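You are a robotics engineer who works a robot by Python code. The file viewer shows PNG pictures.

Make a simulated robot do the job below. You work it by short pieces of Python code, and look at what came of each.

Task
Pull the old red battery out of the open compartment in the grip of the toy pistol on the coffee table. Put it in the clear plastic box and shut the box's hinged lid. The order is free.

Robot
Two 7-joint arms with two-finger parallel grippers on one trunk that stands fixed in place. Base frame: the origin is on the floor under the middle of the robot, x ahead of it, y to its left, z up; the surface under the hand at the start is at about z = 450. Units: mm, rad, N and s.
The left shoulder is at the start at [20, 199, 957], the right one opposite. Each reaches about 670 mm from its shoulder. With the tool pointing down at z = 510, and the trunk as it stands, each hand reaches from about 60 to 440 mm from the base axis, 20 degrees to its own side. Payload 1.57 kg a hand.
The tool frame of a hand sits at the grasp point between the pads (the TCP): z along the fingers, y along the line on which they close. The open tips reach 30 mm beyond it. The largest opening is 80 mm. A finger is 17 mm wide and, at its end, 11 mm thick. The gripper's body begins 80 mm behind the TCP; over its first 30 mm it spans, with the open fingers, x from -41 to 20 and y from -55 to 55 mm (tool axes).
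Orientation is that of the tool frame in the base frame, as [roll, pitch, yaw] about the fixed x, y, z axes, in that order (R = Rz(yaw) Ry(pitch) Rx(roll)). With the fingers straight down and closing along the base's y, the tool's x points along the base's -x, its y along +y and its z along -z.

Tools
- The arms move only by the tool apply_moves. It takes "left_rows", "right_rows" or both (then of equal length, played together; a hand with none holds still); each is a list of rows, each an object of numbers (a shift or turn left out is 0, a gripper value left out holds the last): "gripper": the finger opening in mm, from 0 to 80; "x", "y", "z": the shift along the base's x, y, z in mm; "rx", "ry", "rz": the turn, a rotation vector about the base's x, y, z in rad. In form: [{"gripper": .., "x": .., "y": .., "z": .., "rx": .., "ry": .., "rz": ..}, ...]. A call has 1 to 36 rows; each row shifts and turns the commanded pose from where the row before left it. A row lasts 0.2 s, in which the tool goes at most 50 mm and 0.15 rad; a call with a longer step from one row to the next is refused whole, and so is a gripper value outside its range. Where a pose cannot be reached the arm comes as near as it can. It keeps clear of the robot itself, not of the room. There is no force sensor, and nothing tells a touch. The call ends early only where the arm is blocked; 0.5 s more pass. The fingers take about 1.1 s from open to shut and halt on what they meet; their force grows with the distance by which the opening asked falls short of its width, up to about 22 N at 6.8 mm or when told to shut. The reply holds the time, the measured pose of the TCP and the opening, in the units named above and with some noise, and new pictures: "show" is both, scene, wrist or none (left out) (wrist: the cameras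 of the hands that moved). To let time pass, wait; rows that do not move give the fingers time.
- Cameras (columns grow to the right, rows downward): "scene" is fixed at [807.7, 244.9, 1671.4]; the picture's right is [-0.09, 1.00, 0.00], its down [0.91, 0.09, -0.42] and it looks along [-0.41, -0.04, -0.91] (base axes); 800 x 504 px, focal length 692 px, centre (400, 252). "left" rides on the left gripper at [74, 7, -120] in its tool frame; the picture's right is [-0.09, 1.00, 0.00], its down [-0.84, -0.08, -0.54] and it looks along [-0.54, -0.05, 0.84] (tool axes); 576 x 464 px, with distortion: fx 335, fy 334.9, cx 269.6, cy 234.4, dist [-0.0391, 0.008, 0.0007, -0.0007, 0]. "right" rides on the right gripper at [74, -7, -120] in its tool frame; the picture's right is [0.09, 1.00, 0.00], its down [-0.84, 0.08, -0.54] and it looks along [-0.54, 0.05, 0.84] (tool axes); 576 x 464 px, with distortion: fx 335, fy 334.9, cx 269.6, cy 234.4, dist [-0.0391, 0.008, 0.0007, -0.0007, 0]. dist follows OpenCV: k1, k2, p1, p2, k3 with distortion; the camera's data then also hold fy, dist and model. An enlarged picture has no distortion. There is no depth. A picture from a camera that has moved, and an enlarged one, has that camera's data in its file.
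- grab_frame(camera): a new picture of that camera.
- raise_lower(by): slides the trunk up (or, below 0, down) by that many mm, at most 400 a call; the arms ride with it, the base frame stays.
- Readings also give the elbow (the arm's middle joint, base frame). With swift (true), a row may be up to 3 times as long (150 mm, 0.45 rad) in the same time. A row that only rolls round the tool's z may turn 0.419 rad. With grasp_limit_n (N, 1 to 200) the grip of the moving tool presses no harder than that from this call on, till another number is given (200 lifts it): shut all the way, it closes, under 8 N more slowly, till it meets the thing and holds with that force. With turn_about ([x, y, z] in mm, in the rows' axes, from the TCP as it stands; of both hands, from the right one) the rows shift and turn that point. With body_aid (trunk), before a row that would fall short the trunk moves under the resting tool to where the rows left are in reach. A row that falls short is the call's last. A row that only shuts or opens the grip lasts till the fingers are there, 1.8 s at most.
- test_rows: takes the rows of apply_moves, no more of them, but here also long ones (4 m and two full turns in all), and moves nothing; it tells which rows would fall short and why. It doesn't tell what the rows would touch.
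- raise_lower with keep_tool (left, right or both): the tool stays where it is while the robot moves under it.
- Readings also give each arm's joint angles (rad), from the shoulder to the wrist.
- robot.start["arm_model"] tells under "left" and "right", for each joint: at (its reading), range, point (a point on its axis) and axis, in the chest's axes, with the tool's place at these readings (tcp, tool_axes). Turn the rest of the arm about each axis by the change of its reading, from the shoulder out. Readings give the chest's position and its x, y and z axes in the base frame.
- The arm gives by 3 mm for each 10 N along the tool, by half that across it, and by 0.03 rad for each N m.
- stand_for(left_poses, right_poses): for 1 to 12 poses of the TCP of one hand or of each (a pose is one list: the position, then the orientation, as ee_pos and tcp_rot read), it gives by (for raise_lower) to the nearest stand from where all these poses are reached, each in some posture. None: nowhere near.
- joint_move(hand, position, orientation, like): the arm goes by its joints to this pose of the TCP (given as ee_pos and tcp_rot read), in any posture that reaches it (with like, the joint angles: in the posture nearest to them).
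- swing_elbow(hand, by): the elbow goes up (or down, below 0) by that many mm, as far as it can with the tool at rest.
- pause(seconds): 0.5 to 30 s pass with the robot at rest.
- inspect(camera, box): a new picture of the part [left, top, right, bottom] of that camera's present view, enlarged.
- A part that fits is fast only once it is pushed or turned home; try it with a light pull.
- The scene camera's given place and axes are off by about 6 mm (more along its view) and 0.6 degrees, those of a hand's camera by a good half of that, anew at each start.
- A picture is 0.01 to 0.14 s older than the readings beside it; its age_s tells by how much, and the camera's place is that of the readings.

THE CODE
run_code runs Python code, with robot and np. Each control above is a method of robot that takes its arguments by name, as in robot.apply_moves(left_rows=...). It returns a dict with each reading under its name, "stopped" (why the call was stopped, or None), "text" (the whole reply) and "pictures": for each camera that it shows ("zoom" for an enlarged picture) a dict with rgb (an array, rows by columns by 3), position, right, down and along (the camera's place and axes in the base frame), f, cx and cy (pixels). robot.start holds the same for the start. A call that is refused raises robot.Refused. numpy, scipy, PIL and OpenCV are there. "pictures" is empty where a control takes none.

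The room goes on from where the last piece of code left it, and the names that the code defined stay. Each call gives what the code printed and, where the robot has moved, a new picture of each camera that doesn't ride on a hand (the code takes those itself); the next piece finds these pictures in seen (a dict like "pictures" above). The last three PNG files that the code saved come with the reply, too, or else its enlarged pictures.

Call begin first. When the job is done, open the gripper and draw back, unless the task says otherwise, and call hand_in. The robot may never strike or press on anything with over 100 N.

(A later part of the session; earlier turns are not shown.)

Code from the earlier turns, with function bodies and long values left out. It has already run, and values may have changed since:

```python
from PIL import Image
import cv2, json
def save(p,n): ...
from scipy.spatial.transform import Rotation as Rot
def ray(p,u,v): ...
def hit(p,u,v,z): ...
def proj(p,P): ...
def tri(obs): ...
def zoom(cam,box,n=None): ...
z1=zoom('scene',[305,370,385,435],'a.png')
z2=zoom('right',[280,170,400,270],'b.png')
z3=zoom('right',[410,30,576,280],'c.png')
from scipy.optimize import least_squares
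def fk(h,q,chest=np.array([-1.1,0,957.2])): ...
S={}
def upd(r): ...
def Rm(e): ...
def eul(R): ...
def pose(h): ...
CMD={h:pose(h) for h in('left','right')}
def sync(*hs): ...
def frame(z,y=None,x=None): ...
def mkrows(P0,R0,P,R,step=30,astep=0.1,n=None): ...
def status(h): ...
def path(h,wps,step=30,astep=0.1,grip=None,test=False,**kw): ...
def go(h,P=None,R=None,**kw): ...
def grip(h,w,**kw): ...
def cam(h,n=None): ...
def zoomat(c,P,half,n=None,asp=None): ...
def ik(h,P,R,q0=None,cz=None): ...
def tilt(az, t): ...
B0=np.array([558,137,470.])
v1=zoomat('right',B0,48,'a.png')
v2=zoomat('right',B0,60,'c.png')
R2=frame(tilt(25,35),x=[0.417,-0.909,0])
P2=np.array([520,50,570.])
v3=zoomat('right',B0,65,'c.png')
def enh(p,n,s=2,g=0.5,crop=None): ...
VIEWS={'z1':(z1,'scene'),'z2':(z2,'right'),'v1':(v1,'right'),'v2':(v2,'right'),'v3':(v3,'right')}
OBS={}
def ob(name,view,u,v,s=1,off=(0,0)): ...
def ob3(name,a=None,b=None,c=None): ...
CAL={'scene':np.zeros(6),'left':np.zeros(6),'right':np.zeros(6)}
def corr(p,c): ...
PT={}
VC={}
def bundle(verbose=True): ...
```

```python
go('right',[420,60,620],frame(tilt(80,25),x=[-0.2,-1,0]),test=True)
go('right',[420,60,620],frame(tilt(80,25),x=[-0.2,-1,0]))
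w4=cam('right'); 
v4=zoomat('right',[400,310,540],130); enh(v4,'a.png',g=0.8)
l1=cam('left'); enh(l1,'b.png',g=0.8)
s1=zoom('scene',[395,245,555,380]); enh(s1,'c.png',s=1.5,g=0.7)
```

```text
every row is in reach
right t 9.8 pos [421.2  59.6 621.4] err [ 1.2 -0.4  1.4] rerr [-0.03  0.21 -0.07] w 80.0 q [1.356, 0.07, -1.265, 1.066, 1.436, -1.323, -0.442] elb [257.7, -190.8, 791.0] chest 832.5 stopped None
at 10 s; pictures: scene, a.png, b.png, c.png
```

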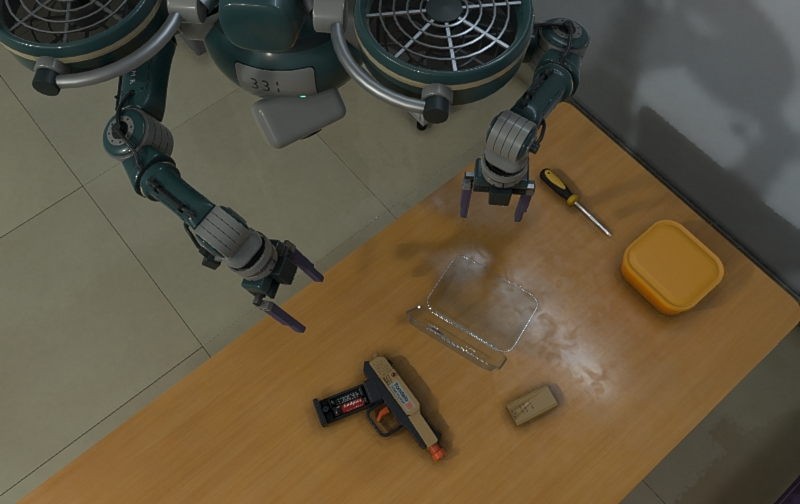

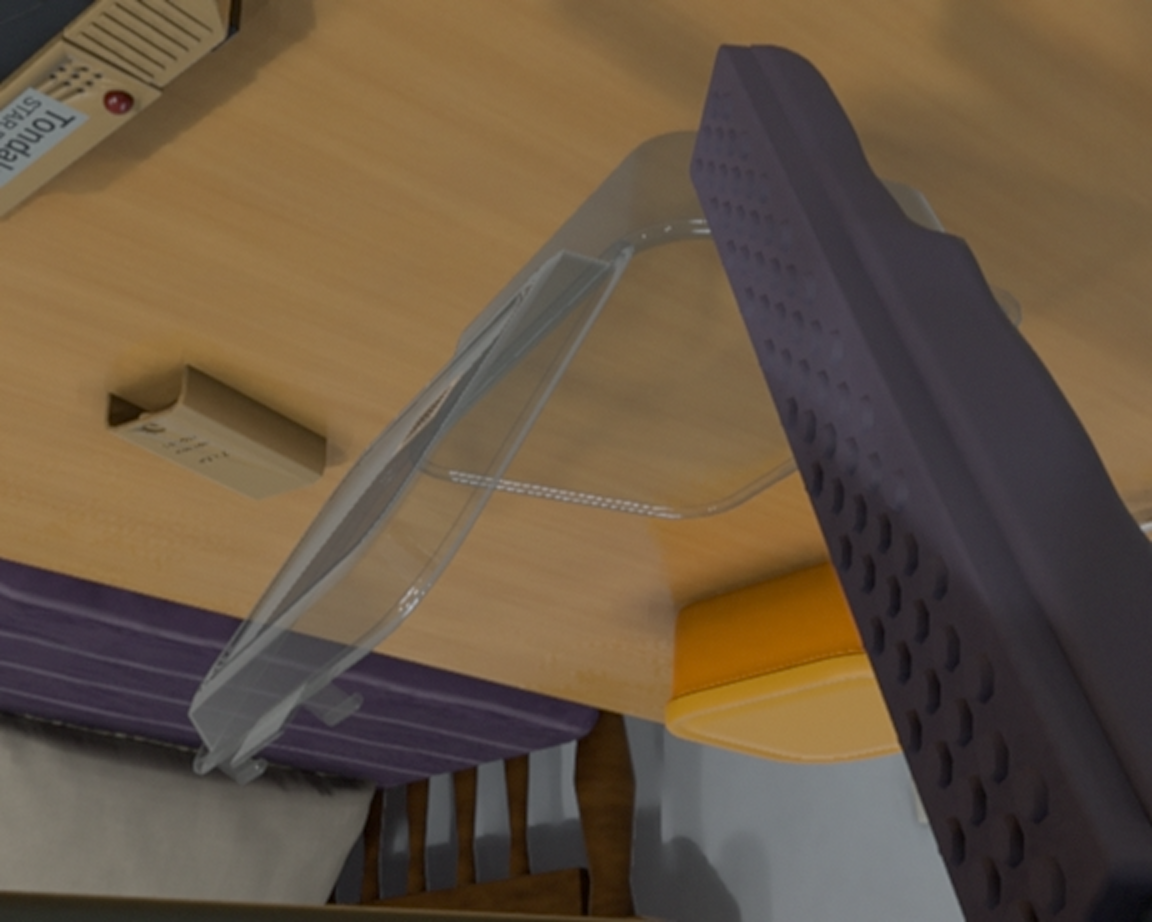

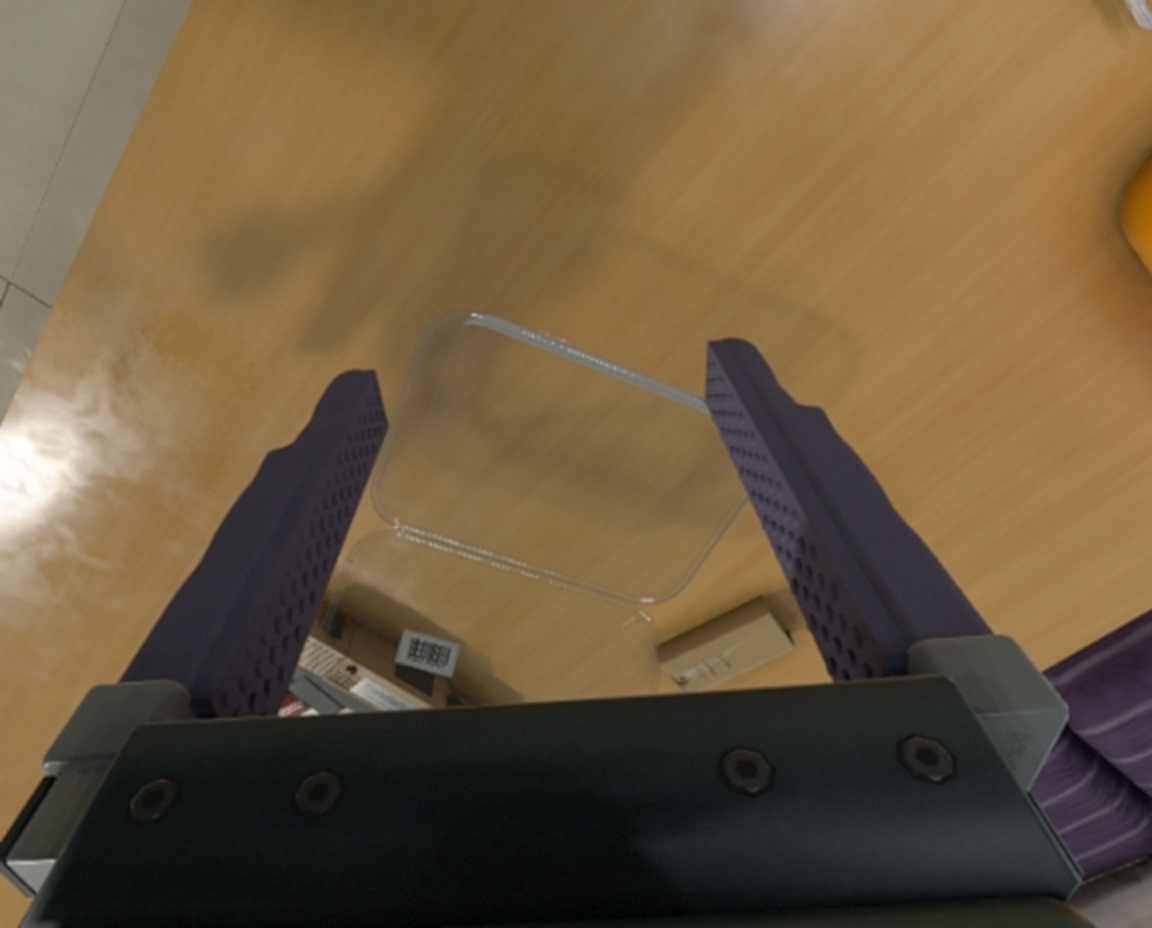

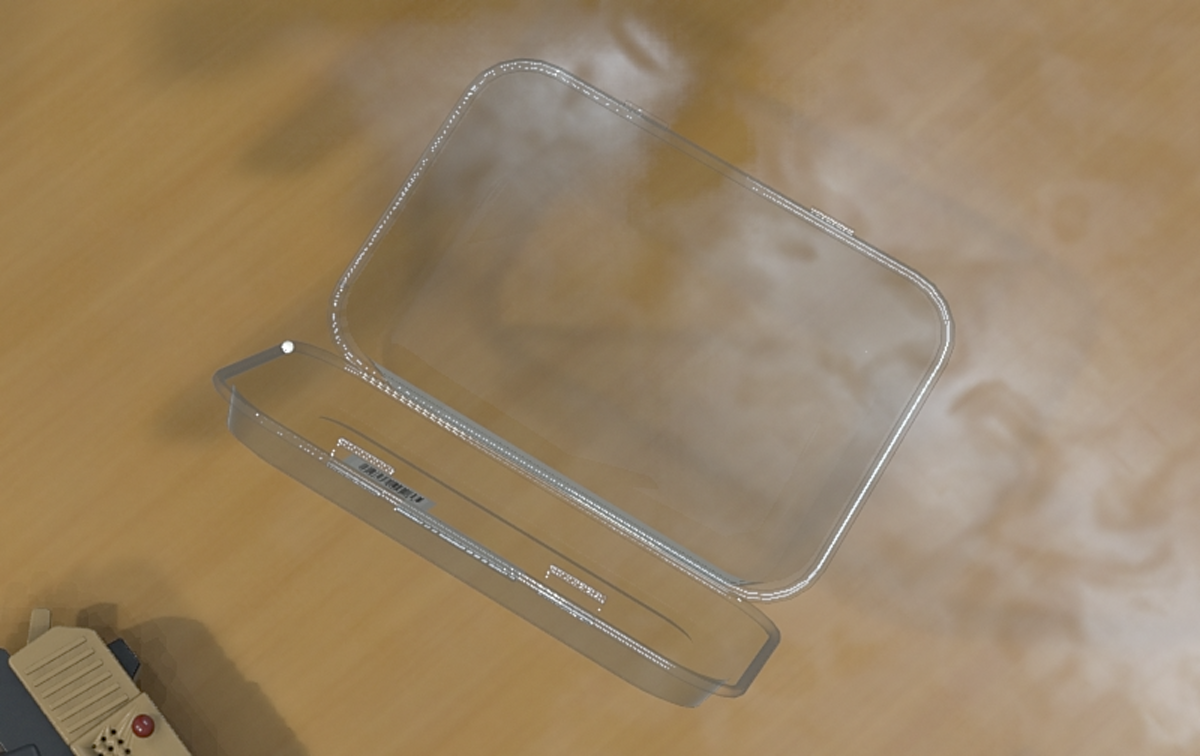

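```python
def rrect(L,W,r,n=400):
    P=[]
    cs=[(L/2-r,W/2-r),(-L/2+r,W/2-r),(-L/2+r,-W/2+r),(L/2-r,-W/2+r)]
    for i,c in enumerate(cs):
        for t in np.linspace(0,np.pi/2,12): P.append([c[0]+r*np.cos(t+i*np.pi/2),c[1]+r*np.sin(t+i*np.pi/2)])
    P.append(P[0]); return np.array(P)
def boxmodel(x):
    cx,cy,az,L,W,r,h,ang,g=x
    u=np.array([np.cos(az),np.sin(az),0]); f=np.array([-np.sin(az),np.cos(az),0]); ez=np.array([0,0,1.])
    C=np.array([cx,cy,h]); q=rrect(L,W,r)
    rim=C+q[:,:1]*u+q[:,1:]*f
    Hh=C-f*(W/2+g); d=f*np.cos(ang)+ez*np.sin(ang)
    lid=Hh+q[:,:1]*u+(q[:,1:]+W/2+g)*d
    return rim,lid,Hh,u,f,d
def pdist(poly,uv):
    a=poly[:-1];b=poly[1:];t=np.clip(((uv-a)*(b-a)).sum(1)/(((b-a)**2).sum(1)+1e-9),0,1); return np.linalg.norm(a+t[:,None]*(b-a)-uv,axis=1).min()
D=[(corr(s1,'scene'),1.5,[(525,58),(470,88),(400,190),(333,305),(345,350),(750,178),(915,265),(953,330),(890,455),(820,575),(760,602)],[(288,342),(214,378),(260,420),(450,535),(680,672),(738,696),(780,635),(745,600)]),
(corr(l1,'left'),2,[(470,313),(420,345),(393,420),(371,490),(390,522),(520,565),(650,603),(685,585),(740,510),(600,360),(700,398)],[(350,550),(385,530),(655,625)]),
(corr(v4,'right'),2,[(690,222),(640,232),(560,500),(690,518),(740,500),(790,470),(450,482)],[(633,250),(530,425),(420,600),(370,650),(300,700),(200,770)]),
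(corr(z3,'right'),1,[(450,35),(400,68),(318,160),(315,185),(380,245),(450,294),(520,235),(520,92)],[(310,198),(298,215),(294,290),(305,325),(370,368),(455,427),(466,415),(458,310),(440,292)])]
def fb(x):
    rim,lid,*_=boxmodel(x); res=[]
    for p,s,A,B in D:
        for poly,pts_ in((rim,A),(lid,B)):
            pp=np.array([proj(p,P) for P in poly])
            sc=np.linalg.norm(poly.mean(0)-p['position'])/p['f']
            res+=[pdist(pp,np.array(uv)/s)*sc for uv in pts_]
    return np.array(res)
s=least_squares(fb,[353,353,np.radians(63),175,120,22,495,np.radians(115),1],x_scale=[1,1,.01,1,1,1,1,.01,1],loss='soft_l1')
BX=s.x; print(BX,np.degrees(BX[[2,7]])); print(s.fun)
rim,lid,Hh,bu,bf,bd=boxmodel(BX); print(Hh,bu,bf,bd,lid[[0,11,12,23]])
print(tri([(D[0][0],366/1.5,456/1.5),(D[2][0],343/2,712/2)]),tri([(D[0][0],578/1.5,583/1.5),(D[2][0],252/2,772/2)]))
print(tri([(D[0][0],388/1.5,483/1.5),(D[1][0],428/2,653/2),(D[2][0],425/2,415/2),(D[3][0],334,286)]))
```

```text
[353.04 360.27   1.11 180.08 127.78  24.36 497.35   2.1    0.87] [ 63.36 120.12]
[1.62 0.18 0.64 0.03 1.76 0.49 0.88 1.15 2.1  1.88 0.12 3.09 1.63 1.19
 0.59 0.25 0.33 0.3  1.33 0.11 8.86 7.04 6.5  5.82 3.93 1.1  0.35 1.93
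 0.67 0.32 1.9  3.86 2.92 0.46 1.17 2.57 1.83 2.04 2.77 3.25 0.46 0.03
 0.95 0.84 0.09 2.91 3.85 1.7  3.23 0.25 0.2  3.86 4.02 6.05 0.99 0.7
 2.34 4.09 0.08 2.41 0.48 6.51 1.53]
[410.92 331.23 497.35] [0.45 0.89 0.  ] [-0.89  0.45  0.  ] [ 0.45 -0.23  0.86] [[498.08 388.24 587.56]
 [498.09 360.98 608.63]
 [439.18 243.57 608.63]
 [417.34 227.28 587.56]]
(array([448.3 , 271.01, 616.81]), array([1.41, 1.41])) (array([480.22, 333.12, 616.57]), array([1.6, 1.6]))
(array([430.45, 283.81, 536.52]), array([4.34, 4.55, 3.06, 1.86]))
at 10 s; pictures: none, as the robot has not moved
```

```python
az=np.radians(27); nn=np.array([np.cos(az),np.sin(az),0]); aa=np.array([-np.sin(az),np.cos(az),0]); ez=np.array([0,0,1.])
G=np.array([554.4,142.8,471.0])
def loc(P): d=np.array(P)-G; return np.array([d@nn,d@aa,P[2]])
def wl(n_,a_,z_): return np.array([G[0],G[1],0])+n_*nn+a_*aa+z_*ez
for k in PT: print(k,loc(PT[k]))
def boxlines(n0,n1,a0,a1,z0,z1_):
    c=[wl(i,j,k) for i in(n0,n1) for j in(a0,a1) for k in(z0,z1_)]
    return [(c[i],c[j]) for i in range(8) for j in range(i) if bin(i^j).count('1')==1]
def cyl(C,ax,r,L):
    ax=ax/np.linalg.norm(ax); e1=np.cross(ax,ez); e1/=np.linalg.norm(e1); e2=np.cross(e1,ax); out=[]
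    for s_ in(-1,1):
        c=[C+s_*ax*L/2+r*(np.cos(t)*e1+np.sin(t)*e2) for t in np.linspace(0,2*np.pi,25)]
        out+=list(zip(c[:-1],c[1:]))
    return out
def overlay(p,lines,n,s=2,g=0.55):
    im=enh(p,n,s=s,g=g).copy()
    for A,B in lines:
        u=(proj(p,A)+.5)*s; v=(proj(p,B)+.5)*s
        cv2.line(im,tuple(int(x) for x in u),tuple(int(x) for x in v),(0,255,0),1,cv2.LINE_AA)
    Image.fromarray(im).save(n)
L=boxlines(-32,20,-58,-49,452,488)+cyl(G,aa,7.1,49)+boxlines(-27.5,12,-49,34,455,469)
overlay(VC['v2'],L,'a.png');overlay(VC['v3'],L,'b.png');overlay(VC['z1'],L,'c.png',s=1.5)
```

```text
boss [ -7.61 -41.75 483.92]
b+ [ -5.11 -20.7  474.44]
f+ [-16.72  11.26 463.78]
f- [-16.01 -16.7  463.99]
fc+ [-12.11  16.79 463.77]
ep1 [-23.99  24.39 475.31]
ep2 [-23.87  27.55 474.97]
ep3 [ -8.72  27.52 475.53]
ep4 [ -8.67  24.19 475.73]
bp1 [ -7.33 -30.23 475.68]
bp2 [ -7.35 -27.03 475.49]
bp3 [  7.41 -27.03 476.2 ]
bp4 [  7.26 -30.24 476.36]
nwi [-25.18  33.12 469.55]
nwo [-29.03  32.98 468.57]
I_top [  1.    18.97 478.16]
I_bot [ -4.11  18.86 476.12]
at 10 s; pictures: a.png, b.png, c.png
```

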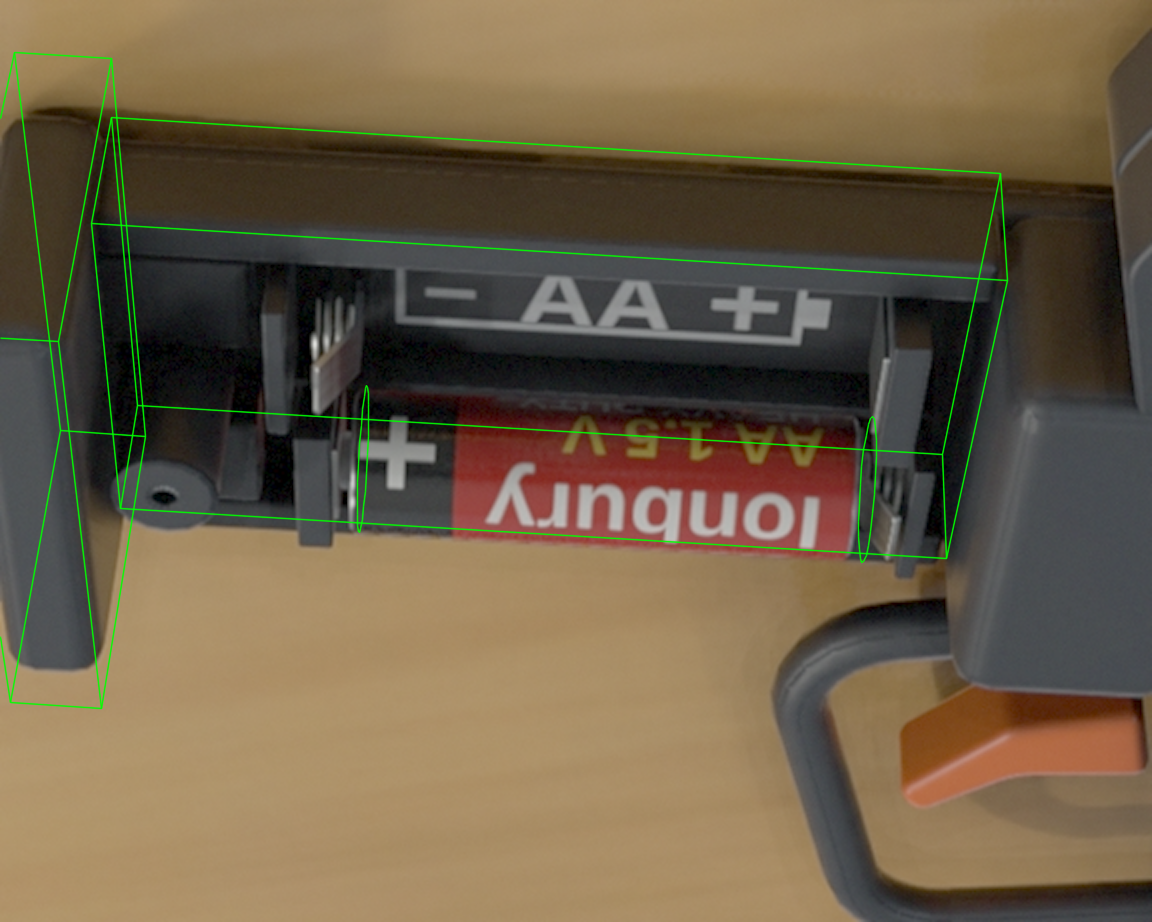

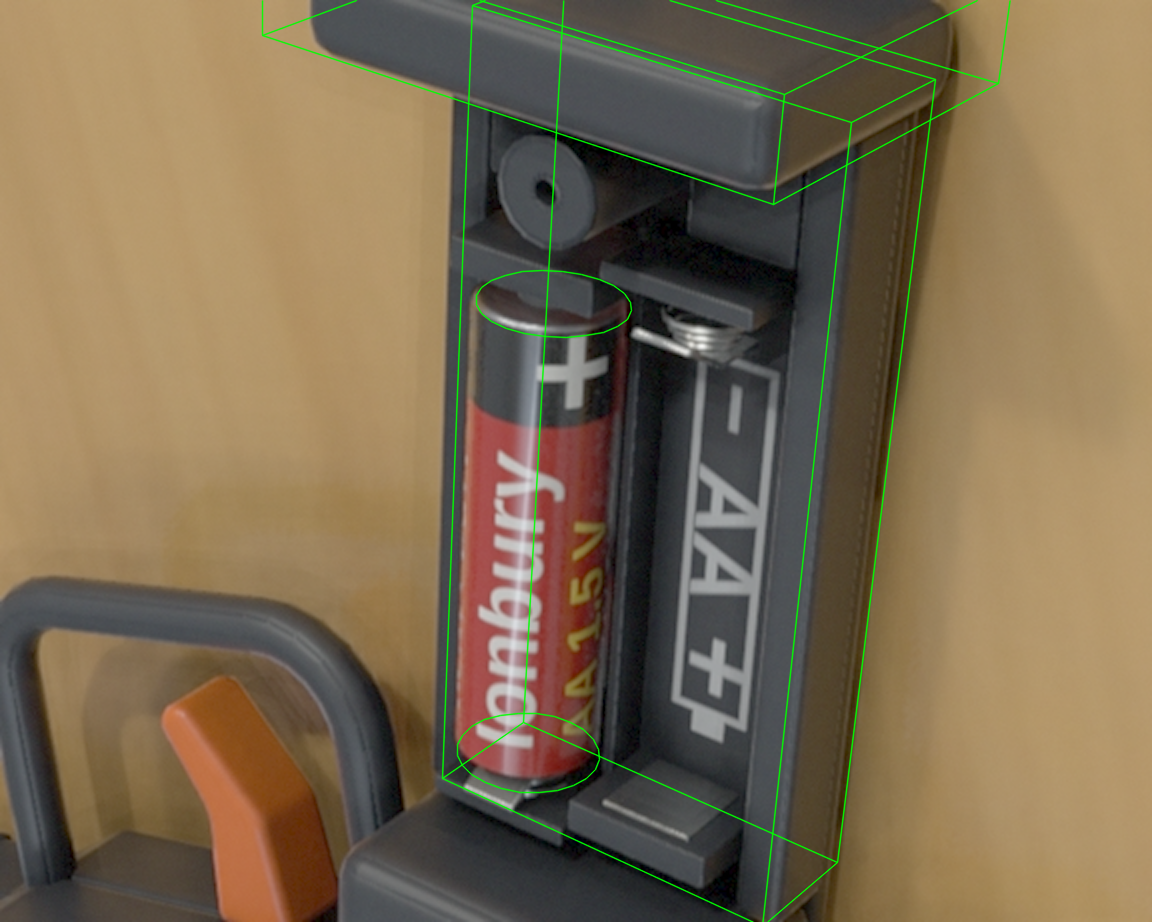

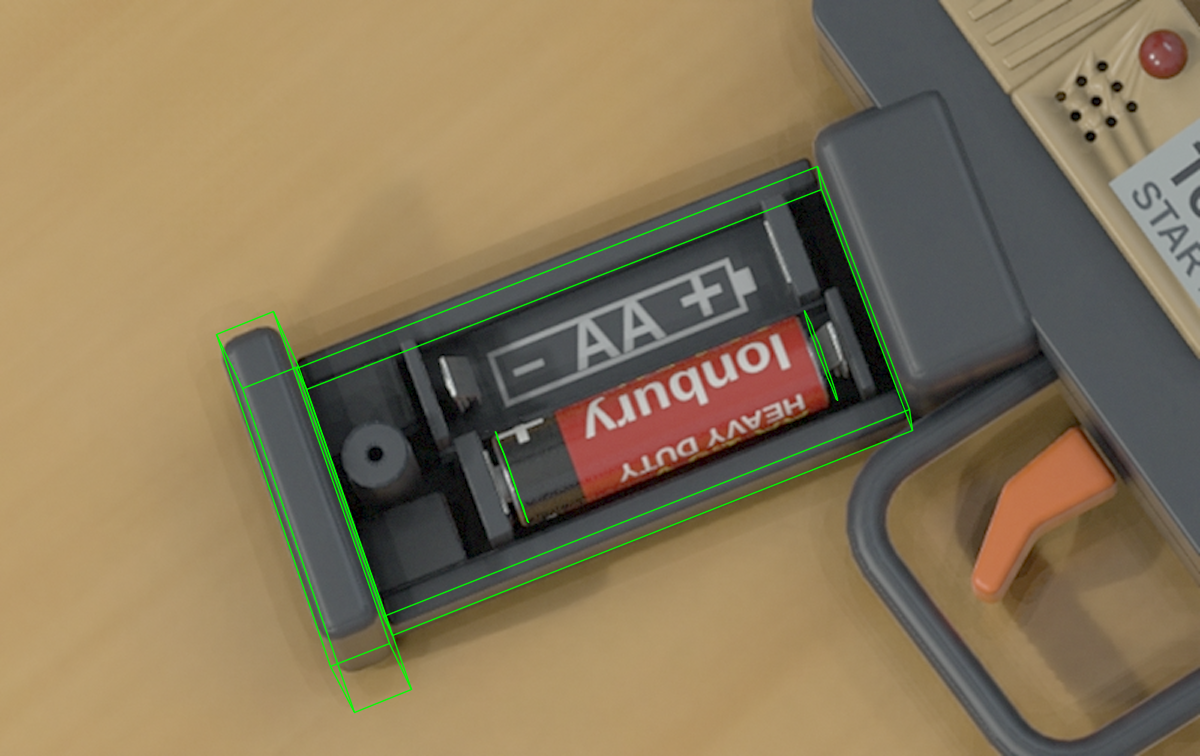

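```python
RR=frame(tilt(27,52),x=-nn)
go('right',[420,20,600],frame(tilt(27,30),x=-nn))
r=upd(robot.raise_lower(by=-100,keep_tool='both')); print(r['stopped']); status('left'); status('right')
tipR=wl(-21,-53.7,479)
PR=tipR-30*RR[:,2]
print(PR,ik('right',PR,RR)[:2])
path('right',[(PR-50*RR[:,2]+[0,0,15],RR),(PR,RR),(PR+[-85,5,0],RR)],test=True)
```

```text
right t 12.3 pos [421.1  20.2 600.7] err [1.1 0.2 0.7] rerr [ 0.09 -0.11  0.21] w 80.0 q [1.299, 0.265, -1.417, 1.627, 0.908, -1.319, 0.888] elb [250.6, -237.2, 766.1] chest 828.5 stopped None
None
left t 13.1 pos [247.4 359.5 650. ] err [0.6 1.2 0.4] rerr [0. 0. 0.] w 80.0 q [-0.028, 1.478, 0.244, 2.072, 1.592, -1.805, 0.492] elb [45.2, 439.0, 808.0] chest 824.7 stopped None
right t 13.1 pos [421.   20.1 600.5] err [1.  0.1 0.5] rerr [-0.03 -0.11  0.2 ] w 80.0 q [1.306, 0.264, -1.41, 1.628, 0.918, -1.33, 0.883] elb [248.0, -235.0, 761.9] chest 824.7 stopped None
[539.    74.69 497.47] (array([ 1.07, -0.33, -1.46,  0.23,  0.78, -0.29,  0.47]), np.float64(2.3085088219077794))
right hand would fall short: row 7 (row 7: the arm is stretched; short by 4.0 mm and 0.0 rad; another posture of the arm reaches the last pose; with body_aid the robot looks for a place from which the rows are in reach)
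at 13 s; pictures: scene
```

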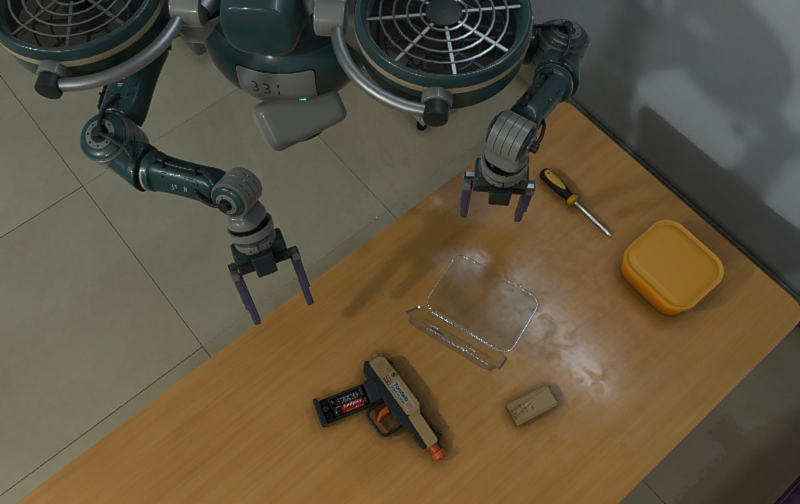

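```python
print(r['text'])
go('left',CMD['left'][0]+[0,0,70]); go('right',CMD['right'][0]+[0,0,70])
z0=S['chest position'][2]
r=upd(robot.raise_lower(by=-95)); print(r['text']); sync()
```

```text
time_s: 13.1
left_ee_pos: [247.4, 359.5, 650.0]
left_tcp_rot: [3.141, 0.0, -3.141]
left_width: 80.0
left_joint angles: [-0.028, 1.478, 0.244, 2.072, 1.592, -1.805, 0.492]
left_elbow: [45.2, 439.0, 808.0]
left hand out of reach, approached as far as the arm can: row 1
right_ee_pos: [421.0, 20.1, 600.5]
right_tcp_rot: [-3.14, 0.525, -2.666]
right_width: 80.0
right_joint angles: [1.306, 0.264, -1.41, 1.628, 0.918, -1.33, 0.883]
right_elbow: [248.0, -235.0, 761.9]
trunk travel left (down, up): [-199.0, 1041.0]
chest position: [0.1, -0.0, 824.7]
chest axes: [[1.0, 0.0, 0.0], [0.0, 1.0, 0.0], [0.0, 0.0, 1.0]]
left t 13.6 pos [247.1 359.  649.9] err [  0.3   0.7 -69.7] rerr [0. 0. 0.] w 80.0 q [-0.024, 1.484, 0.241, 2.07, 1.597, -1.803, 0.492] elb [45.0, 438.0, 808.8] chest 824.7 stopped None
right t 14.6 pos [420.6  19.6 670.4] err [ 0.6 -0.4  0.4] rerr [ 0.06 -0.06  0.27] w 80.0 q [1.442, 0.25, -1.297, 1.642, 1.058, -1.477, 0.853] elb [255.8, -232.6, 800.7] chest 824.7 stopped None
time_s: 16.3
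left_ee_pos: [246.3, 359.5, 557.7]
left_tcp_rot: [3.141, 0.0, -3.141]
left_width: 80.0
left_joint angles: [-0.023, 1.482, 0.244, 2.07, 1.599, -1.808, 0.492]
left_elbow: [43.1, 437.8, 714.7]
right_ee_pos: [420.0, 20.8, 577.0]
right_tcp_rot: [-3.14, 0.527, -2.666]
right_width: 80.0
right_joint angles: [1.452, 0.25, -1.306, 1.642, 1.066, -1.471, 0.86]
right_elbow: [256.1, -230.4, 708.3]
trunk travel left (down, up): [-104.0, 1136.0]
chest position: [-0.5, 0.1, 730.3]
chest axes: [[1.0, 0.0, 0.0001], [0.0, 1.0, 0.0001], [-0.0001, -0.0001, 1.0]]
at 16 s; pictures: scene
```

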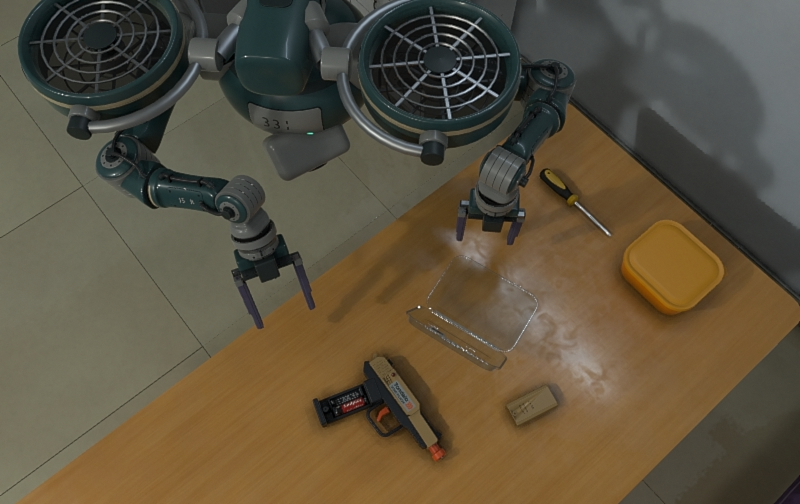

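```python
class Short(Exception): pass
def path(h,wps,step=30,astep=0.1,grip=None,test=False,**kw):
    P0,R0=CMD[h]; rows=[]
    for P,R in wps:
        R=R0 if R is None else R; P=P0 if P is None else np.array(P,float)
        rows+=mkrows(P0,R0,P,R,step,astep); P0,R0=P,R
    if grip is not None: rows[0]['gripper']=grip
    if test:
        r=robot.test_rows(**{h+'_rows':rows}); print(len(rows),'rows:',r['text']); return r
    for i in range(0,len(rows),36):
        r=upd(robot.apply_moves(**{h+'_rows':rows[i:i+36]},**kw))
        bad=r['stopped'] or 'out of reach' in r['text']
        if bad: break
    CMD[h]=(P0,R0); status(h)
    if bad: print(r['text']); sync(h); raise Short()
    return r
path('right',[(PR-50*RR[:,2]+[0,0,15],RR),(PR,RR),(PR+[-85,5,0],RR)],test=True)
RL=frame([0,0,-1],x=-aa)
G2=G+[-85,5,0]
print(RL)
go('left',CMD['left'][0]+[0,0,40],test=True)
path('left',[([250,230,560],None),([330,190,560],RL),(G2+[-10,0,80],RL),(G2+[0,0,28],RL)],test=True)
print(ik('left',G2+[0,0,28],RL))
```

```text
10 rows: every row is in reach
[[ 0.45 -0.89  0.  ]
 [-0.89 -0.45  0.  ]
 [ 0.   -0.   -1.  ]]
2 rows: left hand would fall short: row 1, 2 (row 1: the arm would meet the robot's body; short by 20.0 mm and 0.0 rad; the last pose is in reach with the trunk moved by 50.0 mm; with body_aid the robot looks for a place from which the rows are in reach)
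33 rows: left hand would fall short: row 1, 2, 3, 4, 5, 20, 21, 22, 23, 24, 25, 26, 27, 28, 29, 30, 31 (row 1: the arm would meet the robot's body; short by 17.0 mm and 0.0 rad; another posture of the arm reaches the last pose; with body_aid the robot looks for a place from which the rows are in reach)
(array([ 1.26,  0.04, -0.53,  0.64,  0.53, -1.81,  2.32]), np.float64(0.005438724582809583), array([[ 19.5 , 137.9 , 730.3 ],
       [ 19.5 , 199.  , 730.3 ],
       [ 87.74, 201.86, 708.22],
       [254.4 , 195.4 , 678.17],
       [329.3 , 187.81, 673.12],
       [469.48, 147.79, 709.  ],
       [469.39, 147.77, 654.  ]]))
at 16 s; pictures: scene
```

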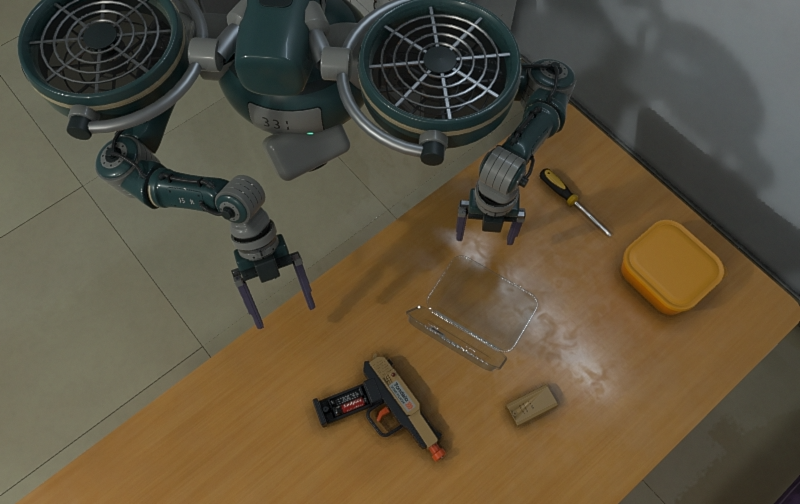

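```python
P=CMD['left'][0]
for d in [(30,0,0),(0,-30,0),(30,-30,0),(0,0,-15),(0,30,0),(20,-40,-10),(-20,-30,0)]:
    print(d,end=' '); go('left',P+d,test=True)
```

```text
(30, 0, 0) 1 rows: every row is in reach
(0, -30, 0) 1 rows: left hand would fall short: row 1 (row 1: the arm would meet the robot's body; short by 15.0 mm and 0.0 rad; another posture of the arm reaches the last pose; with body_aid the robot looks for a place from which the rows are in reach)
(30, -30, 0) 2 rows: every row is in reach
(0, 0, -15) 1 rows: every row is in reach
(0, 30, 0) 1 rows: every row is in reach
(20, -40, -10) 2 rows: every row is in reach
(-20, -30, 0) 2 rows: left hand would fall short: row 1, 2 (row 1: the arm would meet the robot's body; short by 8.0 mm and 0.0 rad; another posture of the arm reaches the last pose; with body_aid the robot looks for a place from which the rows are in reach)
at 16 s; pictures: scene
```

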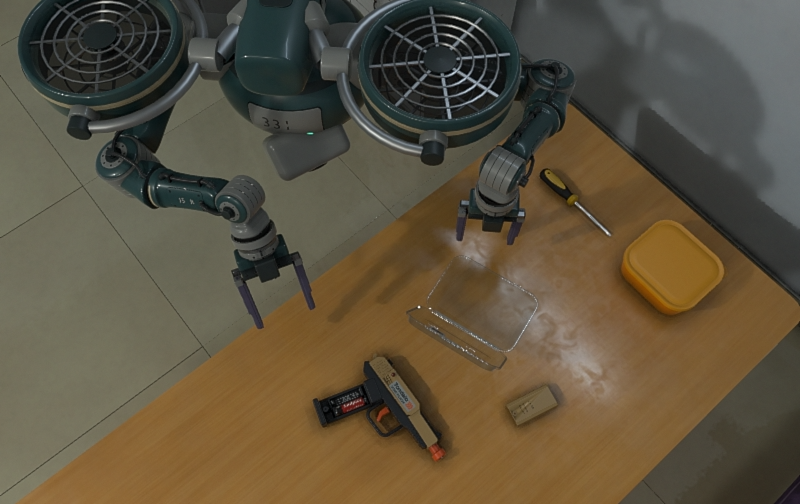

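```python
path('left',[([285,350,556],None),([295,300,552],None),([305,220,548],None),([340,160,548],None),([350,160,548],RL),(G2+[-5,0,70],RL),(G2+[0,0,28],RL)],test=True)
go('right',PR-45*RR[:,2]+[0,0,10],RR,grip=20)
w=cam('right','b.png')
v5=zoomat('right',wl(-10,-35,475),70)
L=boxlines(-31,15,-58,-49.5,456,488)+cyl(wl(0.2,-1,471),aa,7.1,49)
overlay(corr(v5,'right'),L,'a.png')
```

```text
Traceback (most recent call last):
  File "code18", line 2, in <module>
    path('left',[([285,350,556],None),([295,300,552],None),([305,220,548],None),([340,160,548],None),([350,160,548],RL),(G2+[-5,0,70],RL),(G2+[0,0,28],RL)],test=True)
    ~~~~^^^^^^^^^^^^^^^^^^^^^^^^^^^^^^^^^^^^^^^^^^^^^^^^^^^^^^^^^^^^^^^^^^^^^^^^^^^^^^^^^^^^^^^^^^^^^^^^^^^^^^^^^^^^^^^^^^^^^^^^^^^^^^^^^^^^^^^^^^^^^^^^^^^^^^^^^^^^^^
  File "code16", line 10, in path
    r=robot.test_rows(**{h+'_rows':rows}); print(len(rows),'rows:',r['text']); return r
Refused: the rows must be a list of 1 to 36 entries
at 16 s; pictures: none, as the robot has not moved
```

```python
path('left',[([285,350,556],None),([295,300,552],None),([305,220,548],None),([340,160,548],None),([350,160,548],RL),(G2+[-5,0,70],RL),(G2+[0,0,28],RL)],test=True,step=45,astep=0.14)
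go('right',PR-45*RR[:,2]+[0,0,10],RR,grip=20)
w=cam('right','b.png')
v5=zoomat('right',wl(-10,-35,475),70)
L=boxlines(-31,15,-58,-49.5,456,488)+cyl(wl(0.2,-1,471),aa,7.1,49)
overlay(corr(v5,'right'),L,'a.png')
```

```text
26 rows: every row is in reach
right t 17.8 pos [505.7  57.3 533.3] err [-1.71 -1.29 -1.87] rerr [ 0.21  0.34 -0.01] w 19.8 q [1.25, 0.161, -1.388, 1.365, 0.578, -0.963, 0.89] elb [249.0, -209.9, 656.1] chest 730.3 stopped None
at 18 s; pictures: scene, b.png, a.png
```

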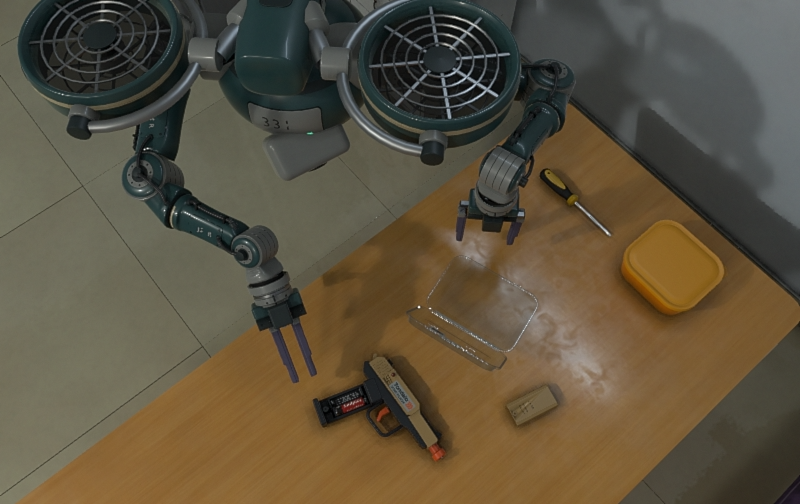

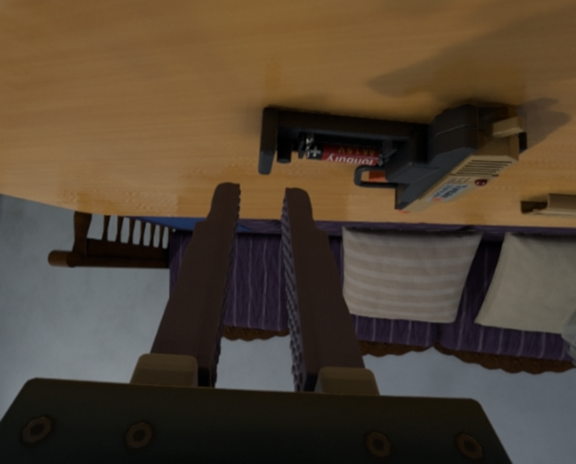

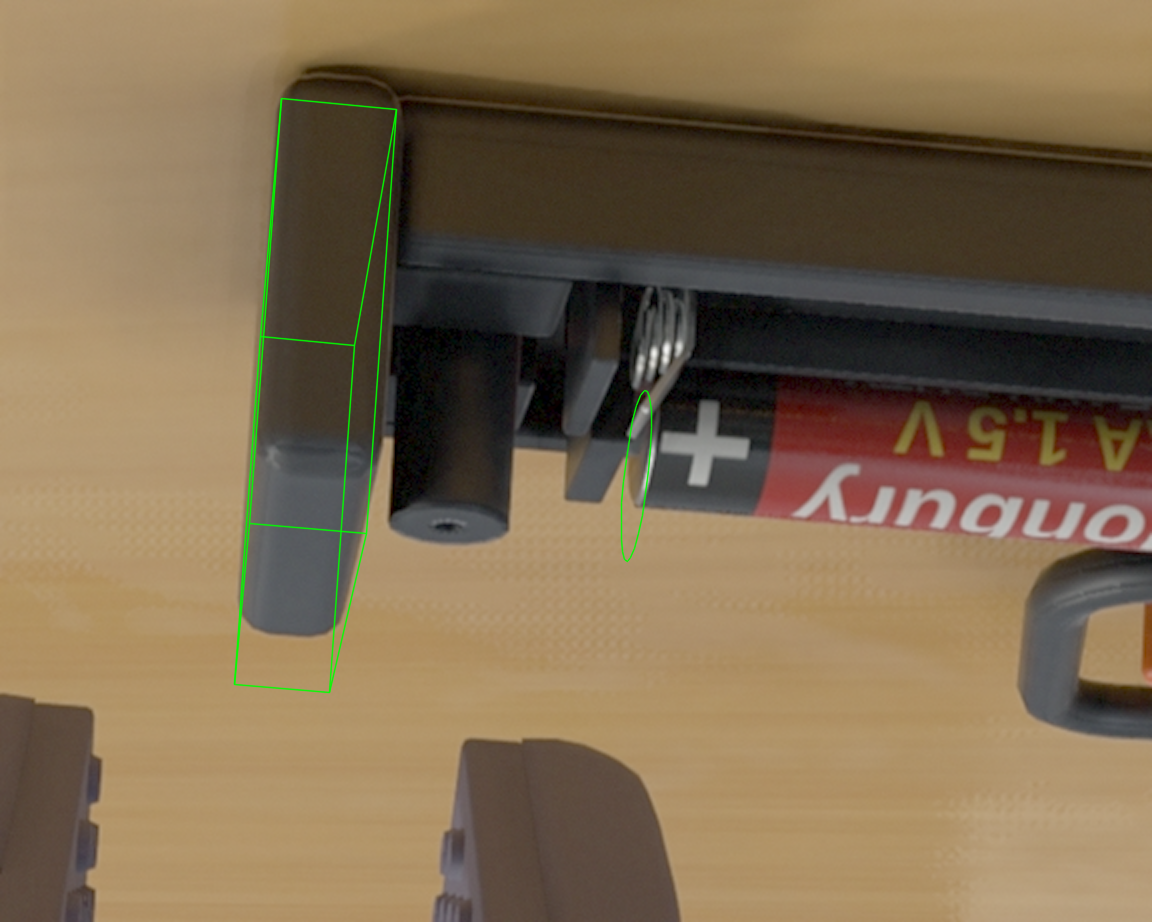

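```python
r=upd(robot.pause(seconds=0.5)); status('right')
v5=zoomat('right',wl(-10,-15,478),90); P5=pose('right')
L=boxlines(-31,15,-58,-49.5,456,488)+cyl(wl(0.2,-1,471),aa,7.1,49)
def fingerlines(h,w=None,PR_=None):
    P,R=PR_ or pose(h); w=S[h+'_width'] if w is None else w; out=[]
    for s_ in(-1,1):
        c=[P+R@np.array([i,s_*(w/2+j),k]) for i in(-8.5,8.5) for j in(0,11) for k in(10,30)]
        out+=[(c[i],c[j]) for i in range(8) for j in range(i) if bin(i^j).count('1')==1]
    return out
overlay(corr(v5,'right'),L+fingerlines('right'),'a.png')
enh(v5,'b.png',g=0.45);
```

```text
right t 18.3 pos [505.7  57.7 533.1] err [-1.71 -0.89 -2.07] rerr [ 0.15  0.3  -0.1 ] w 19.8 q [1.25, 0.161, -1.388, 1.363, 0.578, -0.963, 0.892] elb [250.1, -210.8, 657.7] chest 730.3 stopped None
at 18 s; pictures: scene, a.png, b.png
```

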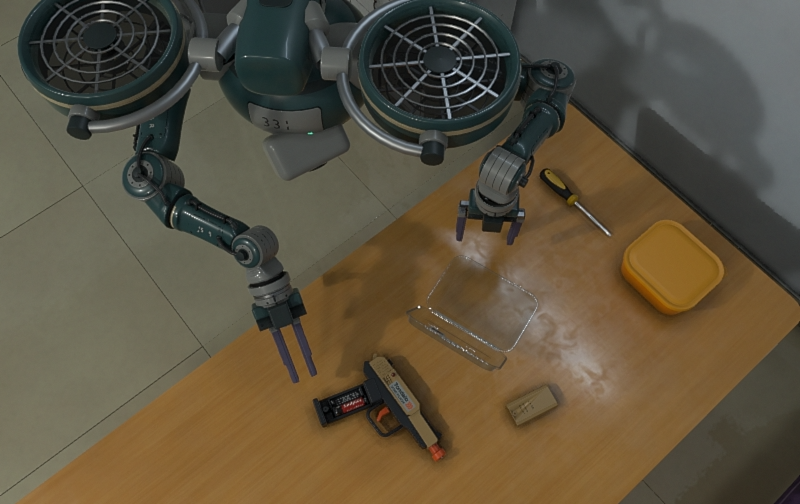

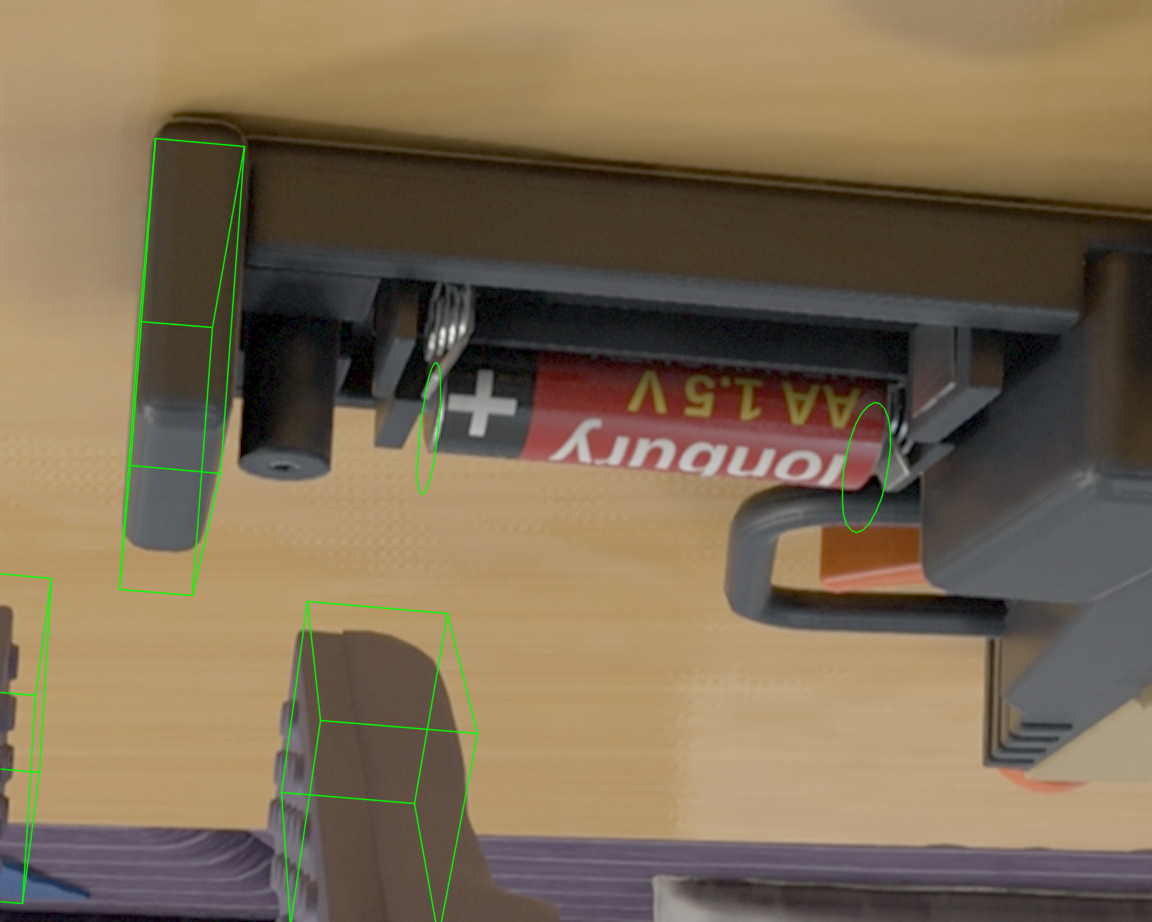

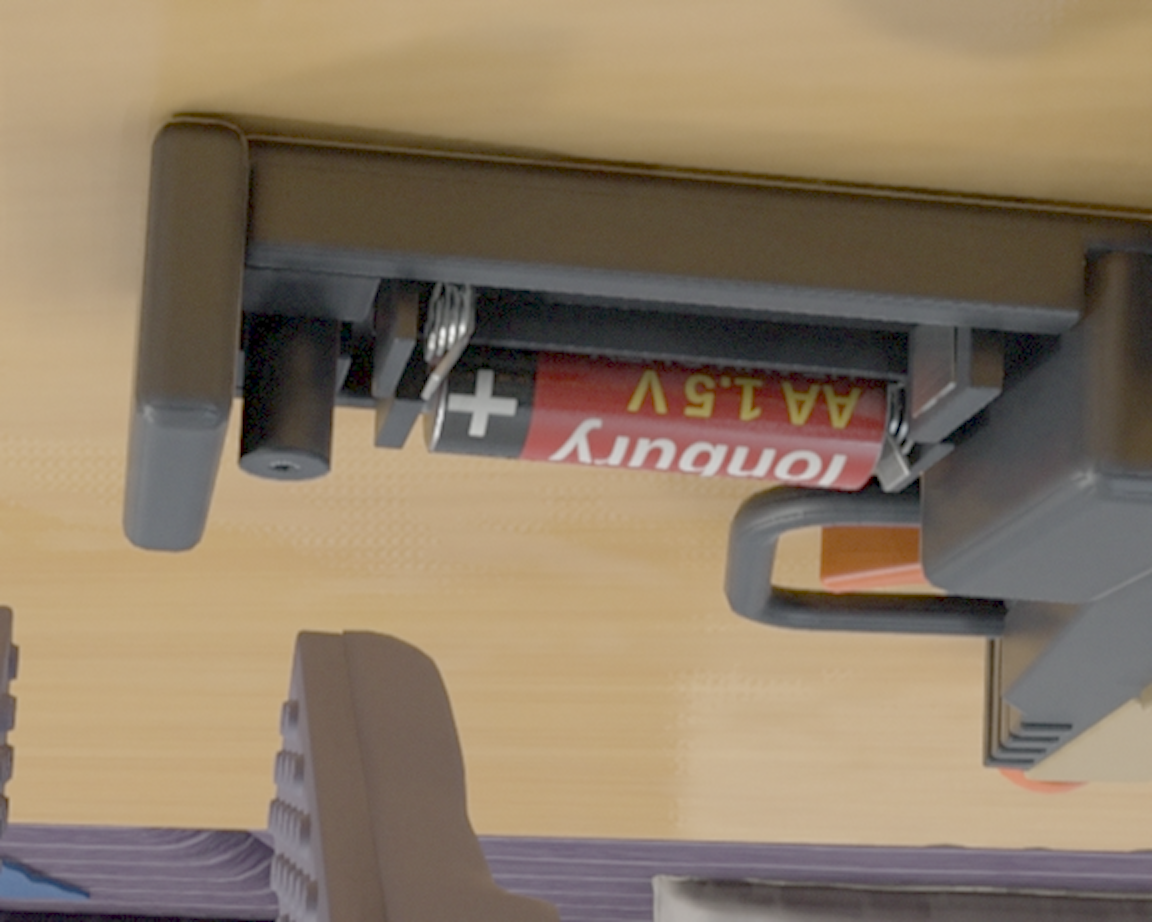

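```python
VIEWS['v5']=(v5,'right')
for k,uv in dict(boss=(284,466),bp4=(375,446),bp3=(403,447),ep1=(970,389),ep2=(1002,391),ep3=(940,441),ep4=(911,438),nwi=(1060,334),nwo=(1079,312),I_bot=(842,457)).items(): ob(k,'v5',*uv,s=2)
ob('b+','v5',482,403,s=2)
bundle(False)
for k in PT: print(k,loc(PT[k]),np.array([np.linalg.norm(proj(VC[v],PT[k])-uv) for v,uv in OBS[k].items()]))
```

```text
scene [ 2.47 -0.42 -5.82] [ 0.13  0.38 -0.17]
left [ 0. -0. -0.] [ 0. -0.  0.]
right [ 2.84 -1.97  3.93] [0.18 0.35 0.05]
boss [ -4.36 -40.56 477.09] [1.26 0.79 1.24 0.62 0.3  0.8 ]
b+ [ -1.83 -19.33 467.54] [1.08 1.32 1.15 0.59 0.6  0.08]
f+ [-13.57  12.94 456.93] [1.09 0.78 0.56 1.12 0.59]
f- [-12.82 -15.25 456.98] [0.58 1.26 0.79 2.51 0.49]
fc+ [ -8.93  18.53 456.91] [0.22 0.1  0.18]
ep1 [-20.94  26.13 468.73] [0.19 0.72 0.53 0.38]
ep2 [-20.86  29.32 468.5 ] [0.61 0.46 1.09 0.73]
ep3 [ -5.52  29.39 468.78] [1.08 2.14 1.1  0.82]
ep4 [ -5.45  26.09 468.85] [0.88 1.07 0.99 1.76]
bp1 [ -4.05 -28.95 468.75] [0.46 0.43 0.33]
bp2 [ -4.08 -25.72 468.58] [0.87 0.35 0.8 ]
bp3 [ 11.05 -25.74 468.94] [0.17 2.45 4.54 0.71]
bp4 [ 10.76 -28.96 469.23] [0.58 1.04 2.07 0.84]
nwi [-22.02  34.86 462.76] [0.89 0.57 1.42]
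nwo [-26.01  34.75 461.99] [0.7  1.34 1.09 1.14]
I_top [  4.3   20.69 471.48] [1.61 3.17 1.24]
I_bot [ -0.89  20.57 469.57] [1.21 0.38 0.6  0.81]
at 18 s; pictures: none, as the robot has not moved
```

```python
r=robot.grab_frame(camera='right'); print(r.keys())
MT={}
for h in('left','right'):
    ps_=[];As=[]
    for i in range(4):
        r=upd(robot.apply_moves(**{h+'_rows':[dict(x=0.)]},show='wrist')); p=r['pictures'][h]; P,R=pose(h)
        ps_.append(R.T@(p['position']-P)); As.append(R.T@np.c_[p['right'],p['down'],p['along']])
    print(np.array(ps_)); MT[h]=(np.mean(ps_,0),np.mean(As,0)); print(np.round(MT[h][1],4).tolist(),np.std(As,0).max())
fr=zoom('right',[205,160,325,256]); enh(fr,'a.png',g=0.5)
fl1=zoom('left',[140,160,236,237]); fl2=zoom('left',[320,150,416,227]); enh(fl1,'b.png',g=0.5); enh(fl2,'c.png',g=0.5);
```

```text
dict_keys(['stopped', 'text', 'taken', 'pictures'])
[[  75.2     7.62 -119.8 ]
 [  75.2     7.72 -119.8 ]
 [  75.2     7.62 -119.8 ]
 [  75.2     7.62 -119.8 ]]
[[-0.0924, -0.8373, -0.5389], [0.9957, -0.0774, -0.0503], [0.0003, -0.5412, 0.8408]] 5.0014820725440604e-05
[[  74.05   -7.46 -119.69]
 [  74.05   -7.46 -119.69]
 [  74.05   -7.46 -119.69]
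 [  74.05   -7.46 -119.69]]
[[0.0934, -0.8354, -0.5417], [0.9957, 0.078, 0.0515], [-0.0007, -0.5441, 0.839]] 3.0287122620407223e-05
at 21 s; pictures: scene, a.png, b.png, c.png
```

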